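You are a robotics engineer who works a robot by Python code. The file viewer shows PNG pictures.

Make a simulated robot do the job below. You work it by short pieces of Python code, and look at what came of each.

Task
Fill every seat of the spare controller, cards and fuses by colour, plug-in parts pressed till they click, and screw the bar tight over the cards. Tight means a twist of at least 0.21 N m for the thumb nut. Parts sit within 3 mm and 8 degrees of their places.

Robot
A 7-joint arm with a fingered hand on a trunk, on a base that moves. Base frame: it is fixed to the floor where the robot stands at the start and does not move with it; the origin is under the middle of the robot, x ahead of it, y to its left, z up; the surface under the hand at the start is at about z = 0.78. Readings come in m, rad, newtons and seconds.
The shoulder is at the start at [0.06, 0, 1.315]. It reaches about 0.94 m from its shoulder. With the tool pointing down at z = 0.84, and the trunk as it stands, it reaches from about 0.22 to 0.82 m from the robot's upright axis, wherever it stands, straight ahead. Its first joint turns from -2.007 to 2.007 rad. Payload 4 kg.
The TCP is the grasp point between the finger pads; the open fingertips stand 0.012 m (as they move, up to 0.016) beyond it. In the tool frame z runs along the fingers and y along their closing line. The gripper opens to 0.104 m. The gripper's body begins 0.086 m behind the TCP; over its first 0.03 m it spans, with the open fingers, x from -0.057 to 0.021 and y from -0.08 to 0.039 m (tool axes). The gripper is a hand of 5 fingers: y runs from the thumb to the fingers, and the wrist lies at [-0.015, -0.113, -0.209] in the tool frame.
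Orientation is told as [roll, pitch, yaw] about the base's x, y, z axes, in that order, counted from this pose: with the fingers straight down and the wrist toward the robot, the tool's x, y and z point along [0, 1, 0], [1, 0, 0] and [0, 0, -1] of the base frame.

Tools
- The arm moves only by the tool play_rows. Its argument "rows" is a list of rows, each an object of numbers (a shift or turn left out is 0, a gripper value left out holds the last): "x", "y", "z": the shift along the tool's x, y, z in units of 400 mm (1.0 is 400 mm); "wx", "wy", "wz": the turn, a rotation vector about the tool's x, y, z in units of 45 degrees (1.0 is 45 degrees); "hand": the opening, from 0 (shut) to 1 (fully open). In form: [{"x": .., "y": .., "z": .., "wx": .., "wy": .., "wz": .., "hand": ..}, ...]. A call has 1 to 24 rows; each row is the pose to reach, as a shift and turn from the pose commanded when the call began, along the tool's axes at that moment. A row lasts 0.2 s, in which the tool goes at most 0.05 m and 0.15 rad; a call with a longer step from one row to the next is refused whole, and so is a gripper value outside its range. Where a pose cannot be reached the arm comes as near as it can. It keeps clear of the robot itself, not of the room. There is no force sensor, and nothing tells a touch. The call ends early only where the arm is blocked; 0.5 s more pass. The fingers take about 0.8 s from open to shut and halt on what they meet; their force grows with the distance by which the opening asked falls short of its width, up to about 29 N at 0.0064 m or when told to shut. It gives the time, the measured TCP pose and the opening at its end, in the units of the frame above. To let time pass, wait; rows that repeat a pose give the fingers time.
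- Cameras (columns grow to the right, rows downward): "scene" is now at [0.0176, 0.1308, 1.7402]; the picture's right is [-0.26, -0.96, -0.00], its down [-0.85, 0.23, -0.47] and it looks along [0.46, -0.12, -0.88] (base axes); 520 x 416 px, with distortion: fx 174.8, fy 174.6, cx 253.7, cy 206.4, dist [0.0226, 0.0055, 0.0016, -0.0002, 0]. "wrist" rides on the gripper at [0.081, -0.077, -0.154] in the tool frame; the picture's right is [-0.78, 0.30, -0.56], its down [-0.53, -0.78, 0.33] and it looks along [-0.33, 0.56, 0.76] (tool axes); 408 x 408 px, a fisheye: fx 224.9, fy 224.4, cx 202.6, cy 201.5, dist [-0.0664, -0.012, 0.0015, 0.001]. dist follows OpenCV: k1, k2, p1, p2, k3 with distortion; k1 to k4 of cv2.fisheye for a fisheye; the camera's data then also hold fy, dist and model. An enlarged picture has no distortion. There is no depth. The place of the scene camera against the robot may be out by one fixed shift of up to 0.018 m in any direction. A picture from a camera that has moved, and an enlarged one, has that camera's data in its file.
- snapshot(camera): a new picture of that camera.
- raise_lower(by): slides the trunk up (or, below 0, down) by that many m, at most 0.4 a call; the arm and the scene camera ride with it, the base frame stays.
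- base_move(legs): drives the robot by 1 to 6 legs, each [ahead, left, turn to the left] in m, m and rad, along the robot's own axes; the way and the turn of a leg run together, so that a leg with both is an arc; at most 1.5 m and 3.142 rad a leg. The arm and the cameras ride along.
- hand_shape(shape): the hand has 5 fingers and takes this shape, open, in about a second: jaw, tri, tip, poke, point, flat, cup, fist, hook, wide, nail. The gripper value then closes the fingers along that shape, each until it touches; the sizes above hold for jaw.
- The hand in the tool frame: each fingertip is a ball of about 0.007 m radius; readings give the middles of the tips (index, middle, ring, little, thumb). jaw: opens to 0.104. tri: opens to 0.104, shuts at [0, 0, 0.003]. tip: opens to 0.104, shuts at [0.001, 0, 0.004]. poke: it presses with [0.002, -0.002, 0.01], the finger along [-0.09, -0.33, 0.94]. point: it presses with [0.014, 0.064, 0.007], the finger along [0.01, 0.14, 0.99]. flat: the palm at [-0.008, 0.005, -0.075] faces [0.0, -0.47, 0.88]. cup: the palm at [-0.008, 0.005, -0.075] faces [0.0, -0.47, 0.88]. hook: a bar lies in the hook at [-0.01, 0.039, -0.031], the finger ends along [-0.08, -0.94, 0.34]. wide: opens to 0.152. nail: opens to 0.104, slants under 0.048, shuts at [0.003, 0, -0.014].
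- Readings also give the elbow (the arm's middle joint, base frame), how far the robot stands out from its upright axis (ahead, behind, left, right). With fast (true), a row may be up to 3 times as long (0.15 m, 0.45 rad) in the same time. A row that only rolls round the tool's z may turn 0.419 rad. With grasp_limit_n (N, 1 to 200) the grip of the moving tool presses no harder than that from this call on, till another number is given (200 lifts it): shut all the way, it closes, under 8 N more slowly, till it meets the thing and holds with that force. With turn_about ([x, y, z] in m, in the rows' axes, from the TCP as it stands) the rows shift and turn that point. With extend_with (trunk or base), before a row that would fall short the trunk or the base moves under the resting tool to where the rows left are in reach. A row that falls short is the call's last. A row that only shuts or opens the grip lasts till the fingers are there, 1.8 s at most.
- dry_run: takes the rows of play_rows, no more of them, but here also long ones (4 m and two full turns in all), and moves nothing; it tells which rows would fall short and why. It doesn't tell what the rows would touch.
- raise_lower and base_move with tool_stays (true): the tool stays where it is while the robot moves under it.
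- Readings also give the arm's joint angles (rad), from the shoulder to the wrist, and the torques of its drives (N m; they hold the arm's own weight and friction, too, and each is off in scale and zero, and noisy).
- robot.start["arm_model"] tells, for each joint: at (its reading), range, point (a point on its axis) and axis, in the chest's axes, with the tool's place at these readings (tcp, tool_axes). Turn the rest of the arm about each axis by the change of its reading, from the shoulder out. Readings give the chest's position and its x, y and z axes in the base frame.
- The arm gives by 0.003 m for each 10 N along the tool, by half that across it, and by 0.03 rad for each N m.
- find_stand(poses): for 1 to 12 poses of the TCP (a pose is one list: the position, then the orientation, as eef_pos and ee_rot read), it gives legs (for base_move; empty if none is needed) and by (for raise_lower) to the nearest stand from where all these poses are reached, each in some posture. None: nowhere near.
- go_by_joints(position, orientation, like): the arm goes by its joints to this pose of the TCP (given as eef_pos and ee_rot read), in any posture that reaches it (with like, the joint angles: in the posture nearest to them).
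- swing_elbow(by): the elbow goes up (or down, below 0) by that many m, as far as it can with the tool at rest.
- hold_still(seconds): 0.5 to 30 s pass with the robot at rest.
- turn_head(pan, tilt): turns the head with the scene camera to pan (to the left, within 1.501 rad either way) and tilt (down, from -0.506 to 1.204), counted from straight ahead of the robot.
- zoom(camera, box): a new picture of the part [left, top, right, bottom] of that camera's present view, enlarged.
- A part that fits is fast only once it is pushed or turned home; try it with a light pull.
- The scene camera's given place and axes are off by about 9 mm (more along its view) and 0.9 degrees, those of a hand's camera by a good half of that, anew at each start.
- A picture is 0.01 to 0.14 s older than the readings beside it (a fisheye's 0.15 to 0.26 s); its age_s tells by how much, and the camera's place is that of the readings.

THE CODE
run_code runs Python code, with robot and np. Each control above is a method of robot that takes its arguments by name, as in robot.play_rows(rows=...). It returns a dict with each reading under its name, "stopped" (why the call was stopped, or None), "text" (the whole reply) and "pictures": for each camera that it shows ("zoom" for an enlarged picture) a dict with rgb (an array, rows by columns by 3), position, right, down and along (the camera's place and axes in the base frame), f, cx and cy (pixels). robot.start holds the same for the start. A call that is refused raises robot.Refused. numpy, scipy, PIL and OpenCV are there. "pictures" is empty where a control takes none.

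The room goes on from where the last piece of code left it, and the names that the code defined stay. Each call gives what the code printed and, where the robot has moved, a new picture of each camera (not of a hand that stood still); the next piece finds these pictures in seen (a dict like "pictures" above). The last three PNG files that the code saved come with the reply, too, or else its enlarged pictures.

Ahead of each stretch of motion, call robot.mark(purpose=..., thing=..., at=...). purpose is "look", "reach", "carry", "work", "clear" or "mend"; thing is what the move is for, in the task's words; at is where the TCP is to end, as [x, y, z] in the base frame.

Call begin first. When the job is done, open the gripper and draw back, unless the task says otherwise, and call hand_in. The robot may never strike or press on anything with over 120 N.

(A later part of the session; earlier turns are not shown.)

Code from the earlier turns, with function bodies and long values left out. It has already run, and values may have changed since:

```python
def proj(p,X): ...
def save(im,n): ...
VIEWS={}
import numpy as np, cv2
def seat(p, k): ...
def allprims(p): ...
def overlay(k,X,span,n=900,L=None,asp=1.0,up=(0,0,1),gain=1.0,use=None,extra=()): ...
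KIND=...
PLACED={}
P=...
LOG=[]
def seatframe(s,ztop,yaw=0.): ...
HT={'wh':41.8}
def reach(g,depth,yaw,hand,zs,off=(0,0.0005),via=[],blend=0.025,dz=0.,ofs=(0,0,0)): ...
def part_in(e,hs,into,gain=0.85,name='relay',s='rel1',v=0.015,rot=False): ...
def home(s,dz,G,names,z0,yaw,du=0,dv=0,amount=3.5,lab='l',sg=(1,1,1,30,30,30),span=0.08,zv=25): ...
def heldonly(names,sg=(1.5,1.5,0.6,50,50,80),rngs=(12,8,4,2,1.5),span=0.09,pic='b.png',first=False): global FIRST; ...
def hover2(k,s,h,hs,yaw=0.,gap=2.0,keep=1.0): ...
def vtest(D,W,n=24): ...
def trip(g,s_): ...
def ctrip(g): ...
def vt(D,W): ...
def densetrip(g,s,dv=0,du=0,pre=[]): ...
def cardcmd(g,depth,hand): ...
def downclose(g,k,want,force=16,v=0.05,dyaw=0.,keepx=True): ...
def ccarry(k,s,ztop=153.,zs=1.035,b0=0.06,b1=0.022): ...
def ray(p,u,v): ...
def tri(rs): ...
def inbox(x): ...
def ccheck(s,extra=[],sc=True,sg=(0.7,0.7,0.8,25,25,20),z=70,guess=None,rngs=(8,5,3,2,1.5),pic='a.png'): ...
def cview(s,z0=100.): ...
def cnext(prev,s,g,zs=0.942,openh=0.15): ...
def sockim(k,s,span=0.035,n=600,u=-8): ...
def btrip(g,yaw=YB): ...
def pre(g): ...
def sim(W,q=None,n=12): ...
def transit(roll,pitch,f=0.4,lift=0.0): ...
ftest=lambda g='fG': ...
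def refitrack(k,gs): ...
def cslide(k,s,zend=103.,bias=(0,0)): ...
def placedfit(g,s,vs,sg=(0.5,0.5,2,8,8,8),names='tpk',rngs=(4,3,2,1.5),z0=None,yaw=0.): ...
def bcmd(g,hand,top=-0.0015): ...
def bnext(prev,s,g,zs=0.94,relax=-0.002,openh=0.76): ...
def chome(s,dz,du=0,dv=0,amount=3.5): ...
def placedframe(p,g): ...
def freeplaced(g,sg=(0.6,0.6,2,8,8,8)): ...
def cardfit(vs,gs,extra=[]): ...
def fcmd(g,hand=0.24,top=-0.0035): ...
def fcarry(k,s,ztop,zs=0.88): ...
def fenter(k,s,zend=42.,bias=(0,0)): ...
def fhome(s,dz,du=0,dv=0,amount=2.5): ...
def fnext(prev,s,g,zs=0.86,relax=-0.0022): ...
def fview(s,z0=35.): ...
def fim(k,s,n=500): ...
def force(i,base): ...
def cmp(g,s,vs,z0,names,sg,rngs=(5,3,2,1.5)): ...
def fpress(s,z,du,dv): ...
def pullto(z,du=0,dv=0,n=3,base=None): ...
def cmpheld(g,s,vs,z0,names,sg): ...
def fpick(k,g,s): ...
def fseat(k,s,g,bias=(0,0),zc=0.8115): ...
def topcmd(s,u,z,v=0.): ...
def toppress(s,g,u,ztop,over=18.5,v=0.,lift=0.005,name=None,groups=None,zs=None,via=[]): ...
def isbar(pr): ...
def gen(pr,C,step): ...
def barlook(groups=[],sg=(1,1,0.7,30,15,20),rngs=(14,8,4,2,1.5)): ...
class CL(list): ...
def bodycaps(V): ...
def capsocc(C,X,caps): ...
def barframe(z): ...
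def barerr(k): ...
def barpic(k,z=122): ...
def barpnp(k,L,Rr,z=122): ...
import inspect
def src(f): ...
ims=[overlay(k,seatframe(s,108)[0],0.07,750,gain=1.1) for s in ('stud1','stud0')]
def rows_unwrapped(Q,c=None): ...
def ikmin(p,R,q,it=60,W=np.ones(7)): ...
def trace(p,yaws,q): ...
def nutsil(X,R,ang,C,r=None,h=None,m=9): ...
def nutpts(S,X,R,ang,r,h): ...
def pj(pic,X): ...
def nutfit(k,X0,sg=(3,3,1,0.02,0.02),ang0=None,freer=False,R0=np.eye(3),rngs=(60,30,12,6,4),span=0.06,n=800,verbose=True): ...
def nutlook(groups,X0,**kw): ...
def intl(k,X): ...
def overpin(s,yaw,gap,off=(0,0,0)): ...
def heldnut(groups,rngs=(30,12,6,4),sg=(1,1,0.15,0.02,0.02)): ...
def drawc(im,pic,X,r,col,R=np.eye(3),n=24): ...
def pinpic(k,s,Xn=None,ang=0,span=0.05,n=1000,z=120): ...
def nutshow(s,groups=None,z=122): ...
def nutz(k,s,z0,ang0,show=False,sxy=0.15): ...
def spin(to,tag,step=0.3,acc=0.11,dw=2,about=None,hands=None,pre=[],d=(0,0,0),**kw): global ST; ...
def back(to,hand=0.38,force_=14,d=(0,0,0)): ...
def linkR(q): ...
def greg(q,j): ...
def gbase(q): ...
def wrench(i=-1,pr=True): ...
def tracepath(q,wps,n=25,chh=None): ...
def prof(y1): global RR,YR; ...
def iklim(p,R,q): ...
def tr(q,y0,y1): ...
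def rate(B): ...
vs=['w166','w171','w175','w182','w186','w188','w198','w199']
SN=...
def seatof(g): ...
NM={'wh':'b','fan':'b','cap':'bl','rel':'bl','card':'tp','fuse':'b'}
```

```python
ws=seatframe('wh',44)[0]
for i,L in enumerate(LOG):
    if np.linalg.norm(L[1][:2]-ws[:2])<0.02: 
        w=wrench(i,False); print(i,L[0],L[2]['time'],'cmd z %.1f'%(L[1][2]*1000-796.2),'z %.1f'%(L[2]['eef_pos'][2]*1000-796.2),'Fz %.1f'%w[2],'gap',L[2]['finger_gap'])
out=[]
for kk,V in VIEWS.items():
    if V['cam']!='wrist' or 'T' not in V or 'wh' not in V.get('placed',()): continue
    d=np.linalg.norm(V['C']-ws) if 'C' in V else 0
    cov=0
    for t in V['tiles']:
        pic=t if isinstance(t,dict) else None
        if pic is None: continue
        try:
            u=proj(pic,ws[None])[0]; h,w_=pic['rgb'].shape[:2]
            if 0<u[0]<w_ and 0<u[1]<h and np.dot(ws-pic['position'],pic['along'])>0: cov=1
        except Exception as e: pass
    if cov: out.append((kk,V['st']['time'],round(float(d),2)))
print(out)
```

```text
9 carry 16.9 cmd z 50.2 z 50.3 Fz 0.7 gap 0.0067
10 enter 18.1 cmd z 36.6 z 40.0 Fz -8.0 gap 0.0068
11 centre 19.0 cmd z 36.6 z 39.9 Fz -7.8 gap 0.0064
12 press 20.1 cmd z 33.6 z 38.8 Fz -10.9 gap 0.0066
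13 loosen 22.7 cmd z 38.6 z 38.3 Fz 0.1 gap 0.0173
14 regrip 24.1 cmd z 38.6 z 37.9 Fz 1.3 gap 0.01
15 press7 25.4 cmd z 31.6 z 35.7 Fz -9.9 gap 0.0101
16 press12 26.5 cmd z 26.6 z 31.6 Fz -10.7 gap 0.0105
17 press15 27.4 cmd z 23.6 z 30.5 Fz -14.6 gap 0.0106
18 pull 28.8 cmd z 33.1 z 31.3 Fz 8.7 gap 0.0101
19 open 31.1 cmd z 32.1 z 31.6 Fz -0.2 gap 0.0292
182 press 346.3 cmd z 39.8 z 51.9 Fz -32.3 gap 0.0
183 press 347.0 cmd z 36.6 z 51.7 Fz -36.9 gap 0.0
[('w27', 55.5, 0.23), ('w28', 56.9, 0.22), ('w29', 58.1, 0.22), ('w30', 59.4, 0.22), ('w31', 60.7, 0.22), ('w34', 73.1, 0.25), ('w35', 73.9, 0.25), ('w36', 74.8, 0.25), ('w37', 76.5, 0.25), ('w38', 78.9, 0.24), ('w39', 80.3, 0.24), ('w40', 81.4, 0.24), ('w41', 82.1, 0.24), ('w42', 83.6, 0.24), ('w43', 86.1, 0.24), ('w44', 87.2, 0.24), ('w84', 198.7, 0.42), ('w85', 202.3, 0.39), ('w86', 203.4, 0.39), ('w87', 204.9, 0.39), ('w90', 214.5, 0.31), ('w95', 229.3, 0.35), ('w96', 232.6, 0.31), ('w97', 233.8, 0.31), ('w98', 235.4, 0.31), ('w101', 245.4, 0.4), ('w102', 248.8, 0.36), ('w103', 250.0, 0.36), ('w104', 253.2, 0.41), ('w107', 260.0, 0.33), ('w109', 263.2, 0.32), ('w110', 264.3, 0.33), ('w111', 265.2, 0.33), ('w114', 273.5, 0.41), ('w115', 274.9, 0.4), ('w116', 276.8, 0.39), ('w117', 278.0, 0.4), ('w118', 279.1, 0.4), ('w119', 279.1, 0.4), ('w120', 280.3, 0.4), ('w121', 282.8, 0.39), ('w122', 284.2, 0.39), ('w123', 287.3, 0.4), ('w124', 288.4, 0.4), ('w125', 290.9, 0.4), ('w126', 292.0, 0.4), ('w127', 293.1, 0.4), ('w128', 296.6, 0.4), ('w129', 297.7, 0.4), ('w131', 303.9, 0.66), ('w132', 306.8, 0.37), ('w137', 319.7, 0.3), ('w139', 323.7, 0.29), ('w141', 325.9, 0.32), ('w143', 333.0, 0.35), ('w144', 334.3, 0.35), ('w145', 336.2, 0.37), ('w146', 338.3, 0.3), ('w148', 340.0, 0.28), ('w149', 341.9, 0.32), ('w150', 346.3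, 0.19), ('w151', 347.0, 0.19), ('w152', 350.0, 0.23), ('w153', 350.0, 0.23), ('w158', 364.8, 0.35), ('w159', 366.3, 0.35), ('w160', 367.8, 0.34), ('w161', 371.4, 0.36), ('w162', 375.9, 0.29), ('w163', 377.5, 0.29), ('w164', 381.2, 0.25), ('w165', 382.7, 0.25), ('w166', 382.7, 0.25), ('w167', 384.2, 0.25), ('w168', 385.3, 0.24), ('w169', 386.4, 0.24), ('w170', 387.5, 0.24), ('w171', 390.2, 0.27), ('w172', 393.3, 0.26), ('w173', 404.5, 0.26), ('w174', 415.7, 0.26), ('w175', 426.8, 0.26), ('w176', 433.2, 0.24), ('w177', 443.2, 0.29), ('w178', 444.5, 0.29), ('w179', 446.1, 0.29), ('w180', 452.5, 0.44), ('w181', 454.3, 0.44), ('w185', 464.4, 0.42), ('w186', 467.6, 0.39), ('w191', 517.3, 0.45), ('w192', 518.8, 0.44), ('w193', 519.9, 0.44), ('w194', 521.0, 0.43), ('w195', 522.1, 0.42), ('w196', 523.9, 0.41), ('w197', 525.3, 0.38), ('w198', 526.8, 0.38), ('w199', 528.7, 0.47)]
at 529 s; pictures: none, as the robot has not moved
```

```python
import io,contextlib
def pf(g,s,vs_,sg):
    b=io.StringIO()
    with contextlib.redirect_stdout(b): placedfit(g,s,vs_,sg=sg,names='b',z0=PLACED[g][2])
    return b.getvalue().strip()
for vs_ in (['w27','w28','w29'],['w34','w36','w40'],['w42','w43','w44'],['w139','w146','w148','w149'],['w150'],['w151'],['w152','w153'],['w159','w160','w161'],['w162','w163'],['w164','w166','w168'],['w171'],['w172','w175'],['w177','w179'],['w199']):
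    try: print(pf('wh','wh',vs_,(0.15,0.15,2,5,5,5)))
    except Exception as e: print(vs_,'ERR',repr(e)[:80])
ims=[overlay(kk,ws-[0,0,0.018],0.085,500,gain=1.0) for kk in ('w29','w149','w153','w162','w171','w179')]
save(np.vstack([np.hstack(ims[:3]),np.hstack(ims[3:])]),'a.png')
```

```text
['w27', 'w28', 'w29'] ERR TypeError("'NoneType' object is not subscriptable")
['w34', 'w36', 'w40'] ERR TypeError("'NoneType' object is not subscriptable")
['w42', 'w43', 'w44'] ERR TypeError("'NoneType' object is not subscriptable")
['w139', 'w146', 'w148', 'w149'] ERR TypeError("'NoneType' object is not subscriptable")
wh ['w150'] u -0.22 v -0.18 z 43.96(0.43) rot -3 11 -3  z at tab 44.19
wh ['w151'] u -0.20 v -0.18 z 44.02(0.42) rot -2 9 -2  z at tab 44.21
wh ['w152', 'w153'] u -0.27 v -0.29 z 44.61(0.15) rot -1 -4 -2  z at tab 44.53
['w159', 'w160', 'w161'] ERR TypeError("'NoneType' object is not subscriptable")
wh ['w162', 'w163'] u 0.00 v -0.02 z 44.53(0.09) rot 4 -4 8  z at tab 44.45
wh ['w164', 'w166', 'w168'] u -0.25 v -0.13 z 44.10(0.32) rot -5 -3 4  z at tab 44.03
wh ['w171'] u -0.25 v -0.04 z 45.17(0.32) rot -1 1 2  z at tab 45.19
wh ['w172', 'w175'] u -0.02 v -0.32 z 44.84(0.22) rot -1 -0 1  z at tab 44.84
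wh ['w177', 'w179'] u 0.05 v -0.10 z 45.04(0.25) rot -1 -0 0  z at tab 45.03
wh ['w199'] u -0.00 v -0.00 z 45.03(0.29) rot -1 -2 -0  z at tab 44.99
Traceback (most recent call last):
  File "code263", line 9, in <module>
    ims=[overlay(kk,ws-[0,0,0.018],0.085,500,gain=1.0) for kk in ('w29','w149','w153','w162','w171','w179')]
         ~~~~~~~^^^^^^^^^^^^^^^^^^^^^^^^^^^^^^^^^^^^^^
TypeError: 'NoneType' object is not subscriptable
at 529 s; pictures: none, as the robot has not moved
```

```python
print({n:round(float(v),2) for n,v in P.items() if n.startswith(('wh','ws','rel_','rs_','fu','fs_','f_','cap_','cs_','fan','ns_','r_','rl'))})
print(HT)
for g in ('wh','wh@','rel1','rel1@','fR','fR@','cap1','cap1@'):
    for p in allprims(P):
        if p.g==g: print(g,p.n,'z range',np.round((p.c[2]-p.h[-1])*1000-(782.1 if '@' not in g else 796.2),1),np.round((p.c[2]+p.h[-1])*1000-(782.1 if '@' not in g else 796.2),1),'half',np.round(p.h*1000,1))
for n in ('ws0','rs1','fs1','cs0','ns0'):
    for p in allprims(P):
        if p.n==n: print(n,np.round((p.c[2]-p.h[-1])*1000-796.2,1),np.round((p.c[2]+p.h[-1])*1000-796.2,1),np.round(p.h*1000,1))
ok=[kk for kk,V in VIEWS.items() if V.get('full') is not None and all(t.get('rgb') is not None for t in V['tiles'])]
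print(ok)
```

```text
{'rs_u': -93.07, 'rs_v': -45.03, 'rs_p': 59.96, 'rs_h': 9.09, 'rs_su': 24.35, 'rs_sv': 30.45, 'fs_u': -138.07, 'fs_v': -54.01, 'fs_p': 48.0, 'fs_h': 13.81, 'fs_su': 12.37, 'fs_sv': 34.59, 'ws_u': -49.83, 'ws_v': -174.99, 'ws_h': 10.35, 'ws_su': 18.77, 'ws_sv': 50.69, 'ns_u': 24.96, 'ns_v': -178.03, 'ns_h': 19.62, 'ns_su': 24.66, 'ns_sv': 66.61, 'cs_u': -120.06, 'cs_v': -195.12, 'cs_p': 60.06, 'cs_h': 8.85, 'cs_r': 16.86, 'rel_u': 21.63, 'rel_v': 27.61, 'rel_hb': 32.17, 'rel_h': 39.69, 'rel_lz': 0.3, 'rel_lu': 12.18, 'rel_lv': 18.17, 'rel_fu': 15.0, 'rel_fv': 21.0, 'cap_hb': 52.86, 'cap_h': 59.94, 'cap_e': 0.3, 'cap_r': 15.84, 'cap_lr': 11.93, 'cap_fr': 12.0, 'fan_h': 57.41, 'fan_u': 15.9, 'fan_v': 57.48, 'wh_hb': 33.5, 'wh_h': 43.73, 'wh_u': 13.78, 'wh_v': 49.67, 'wh_fu': 8.0, 'wh_fv': 40.0, 'fu_hb': 21.51, 'fu_h': 33.7, 'fu_u': 8.69, 'fu_v': 28.55, 'fu_fu': 1.83, 'fu_fv': 23.8, 'f_top': 40.73, 'f_p': 49.98, 'f_h': 19.47, 'f_u': 29.9, 'f_v': 199.96, 'fanx': 805.92, 'fany': -261.23, 'fana': 148.51, 'whx': 557.92, 'why': -318.89, 'wha': 899.41}
{'wh': 41.8, 'fan': np.float64(57.444736787444846), 'cap': 60.9, 'rel': 39.8, 'fuse': 33.7, 'card': 101.0}
wh whb z range 10.3 43.8 half [ 6.9 24.8 16.8]
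wh whf z range 0.0 10.3 half [ 4.  20.   5.1]
wh@ wh@b z range 10.3 43.8 half [ 6.9 24.8 16.8]
wh@ wh@f z range 0.1 10.3 half [ 4.  20.   5.1]
rel1 rel1b z range 7.6 39.7 half [10.8 13.8 16.1]
rel1 rel1l z range 39.7 40.0 half [6.1 9.1 0.2]
rel1 rel1f z range 0.0 7.6 half [ 7.5 10.5  3.8]
rel1@ rel1@b z range 8.4 40.5 half [10.8 13.8 16.1]
rel1@ rel1@l z range 40.5 40.8 half [6.1 9.1 0.2]
rel1@ rel1@f z range 0.8 8.4 half [ 7.5 10.5  3.8]
fR fRb z range 19.3 40.8 half [ 4.3 14.3 10.8]
fR fRf z range 7.1 19.3 half [ 0.9 11.9  6.1]
fR@ fR@b z range 13.3 34.8 half [ 4.3 14.3 10.8]
fR@ fR@f z range 1.1 13.3 half [ 0.9 11.9  6.1]
cap1 cap1b z range 7.1 59.7 half [15.8 15.8 26.3]
cap1 cap1l z range 59.0 60.0 half [11.9 11.9  0.5]
cap1 cap1f z range 0.0 7.1 half [12.  12.   3.5]
cap1@ cap1@b z range 8.1 60.6 half [15.8 15.8 26.3]
cap1@ cap1@l z range 59.9 60.9 half [11.9 11.9  0.5]
cap1@ cap1@f z range 1.0 8.1 half [12.  12.   3.5]
ws0 0.0 10.4 [ 9.4 25.3  5.2]
rs1 0.0 9.1 [12.2 15.2  4.5]
fs1 0.0 13.8 [ 6.2 17.3  6.9]
cs0 0.0 8.9 [16.9 16.9  4.4]
ns0 0.0 19.7 [12.3 33.3  9.8]
['w0', 's0', 'w1', 's1', 'w2', 'w3', 'w4', 'w5', 'w5b', 'w5c', 'w6', 's2', 'w7', 's3', 'w8', 's4', 'w9', 's5', 'w10', 'w11', 'w12', 'w13', 's6', 'w14', 'w15', 'w16', 'w17', 'w18', 'w19', 'w20', 'w21', 'w22', 'w23', 'w24', 'w25', 'w26', 'w27', 'w28', 'w29', 'w30', 'w31', 'w32', 'w33', 'w34', 'w35', 'w36', 'w37', 'w38', 'w39', 'w40', 'w41', 'w42', 'w43', 'w44', 'w45', 'w46', 'w47', 'w48', 'w49', 'w50', 'w51', 'w52', 'w53', 'w54', 'w55', 'w56', 'w57', 'w58', 'w59', 'w60', 'w61', 'w62', 'w63', 'w64', 'w65', 'w66', 'w67', 'w68', 'w69', 'w70', 's_c1', 'w71', 'sw71', 'w72', 'w73', 'w74', 'w75', 'w76', 'w77', 'sw77', 'w78', 'w79', 'w80', 'w81', 'w82', 'w83', 'w84', 'sw84', 'w85', 'w86', 'w87', 'w88', 'w89', 'w90',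 'w91', 'w92', 'w93', 'w94', 'w95', 'w96', 'w97', 'w98', 'w99', 'w100', 'w101', 'w102', 'w103', 'w104', 'w105', 'w106', 'w107', 'w108', 'w109', 'w110', 'w111', 'w112', 'w113', 'w114', 'w115', 'w116', 'w117', 'w118', 'w119', 'w120', 'w121', 'w122', 'w123', 'w124', 'w125', 'w126', 'w127', 'w128', 'w129', 'w130', 'w131', 'w132', 'w133', 'w134', 'w135', 'w136', 'w137', 'w138', 'w139', 'w140', 'w141', 'w142', 'w143', 'w144', 'w145', 'w146', 'w147', 'w148', 'w149', 'w150', 'w151', 'w152', 'w153', 'w154', 'w155', 'w156', 'w157', 'w158', 'w159', 'w160', 'w161', 'w162', 'w163', 'w164', 'w165', 'w166', 'w167', 'w168', 'w169', 'w170', 'w171', 'w172', 'w173', 'w174', 'w175', 'w176', 'w177', 'w178', 'w179', 'w180', 'w181', 'w182', 'w183', 'w184', 'w185', 'w186', 'w187', 'w188', 'w189', 'w190', 'w191', 'w192', 'w193', 'w194', 'w195', 'w196', 'w197', 'w198', 'w199']
at 529 s; pictures: none, as the robot has not moved
```

Request:
hand_in()

```text
Handed in.
```

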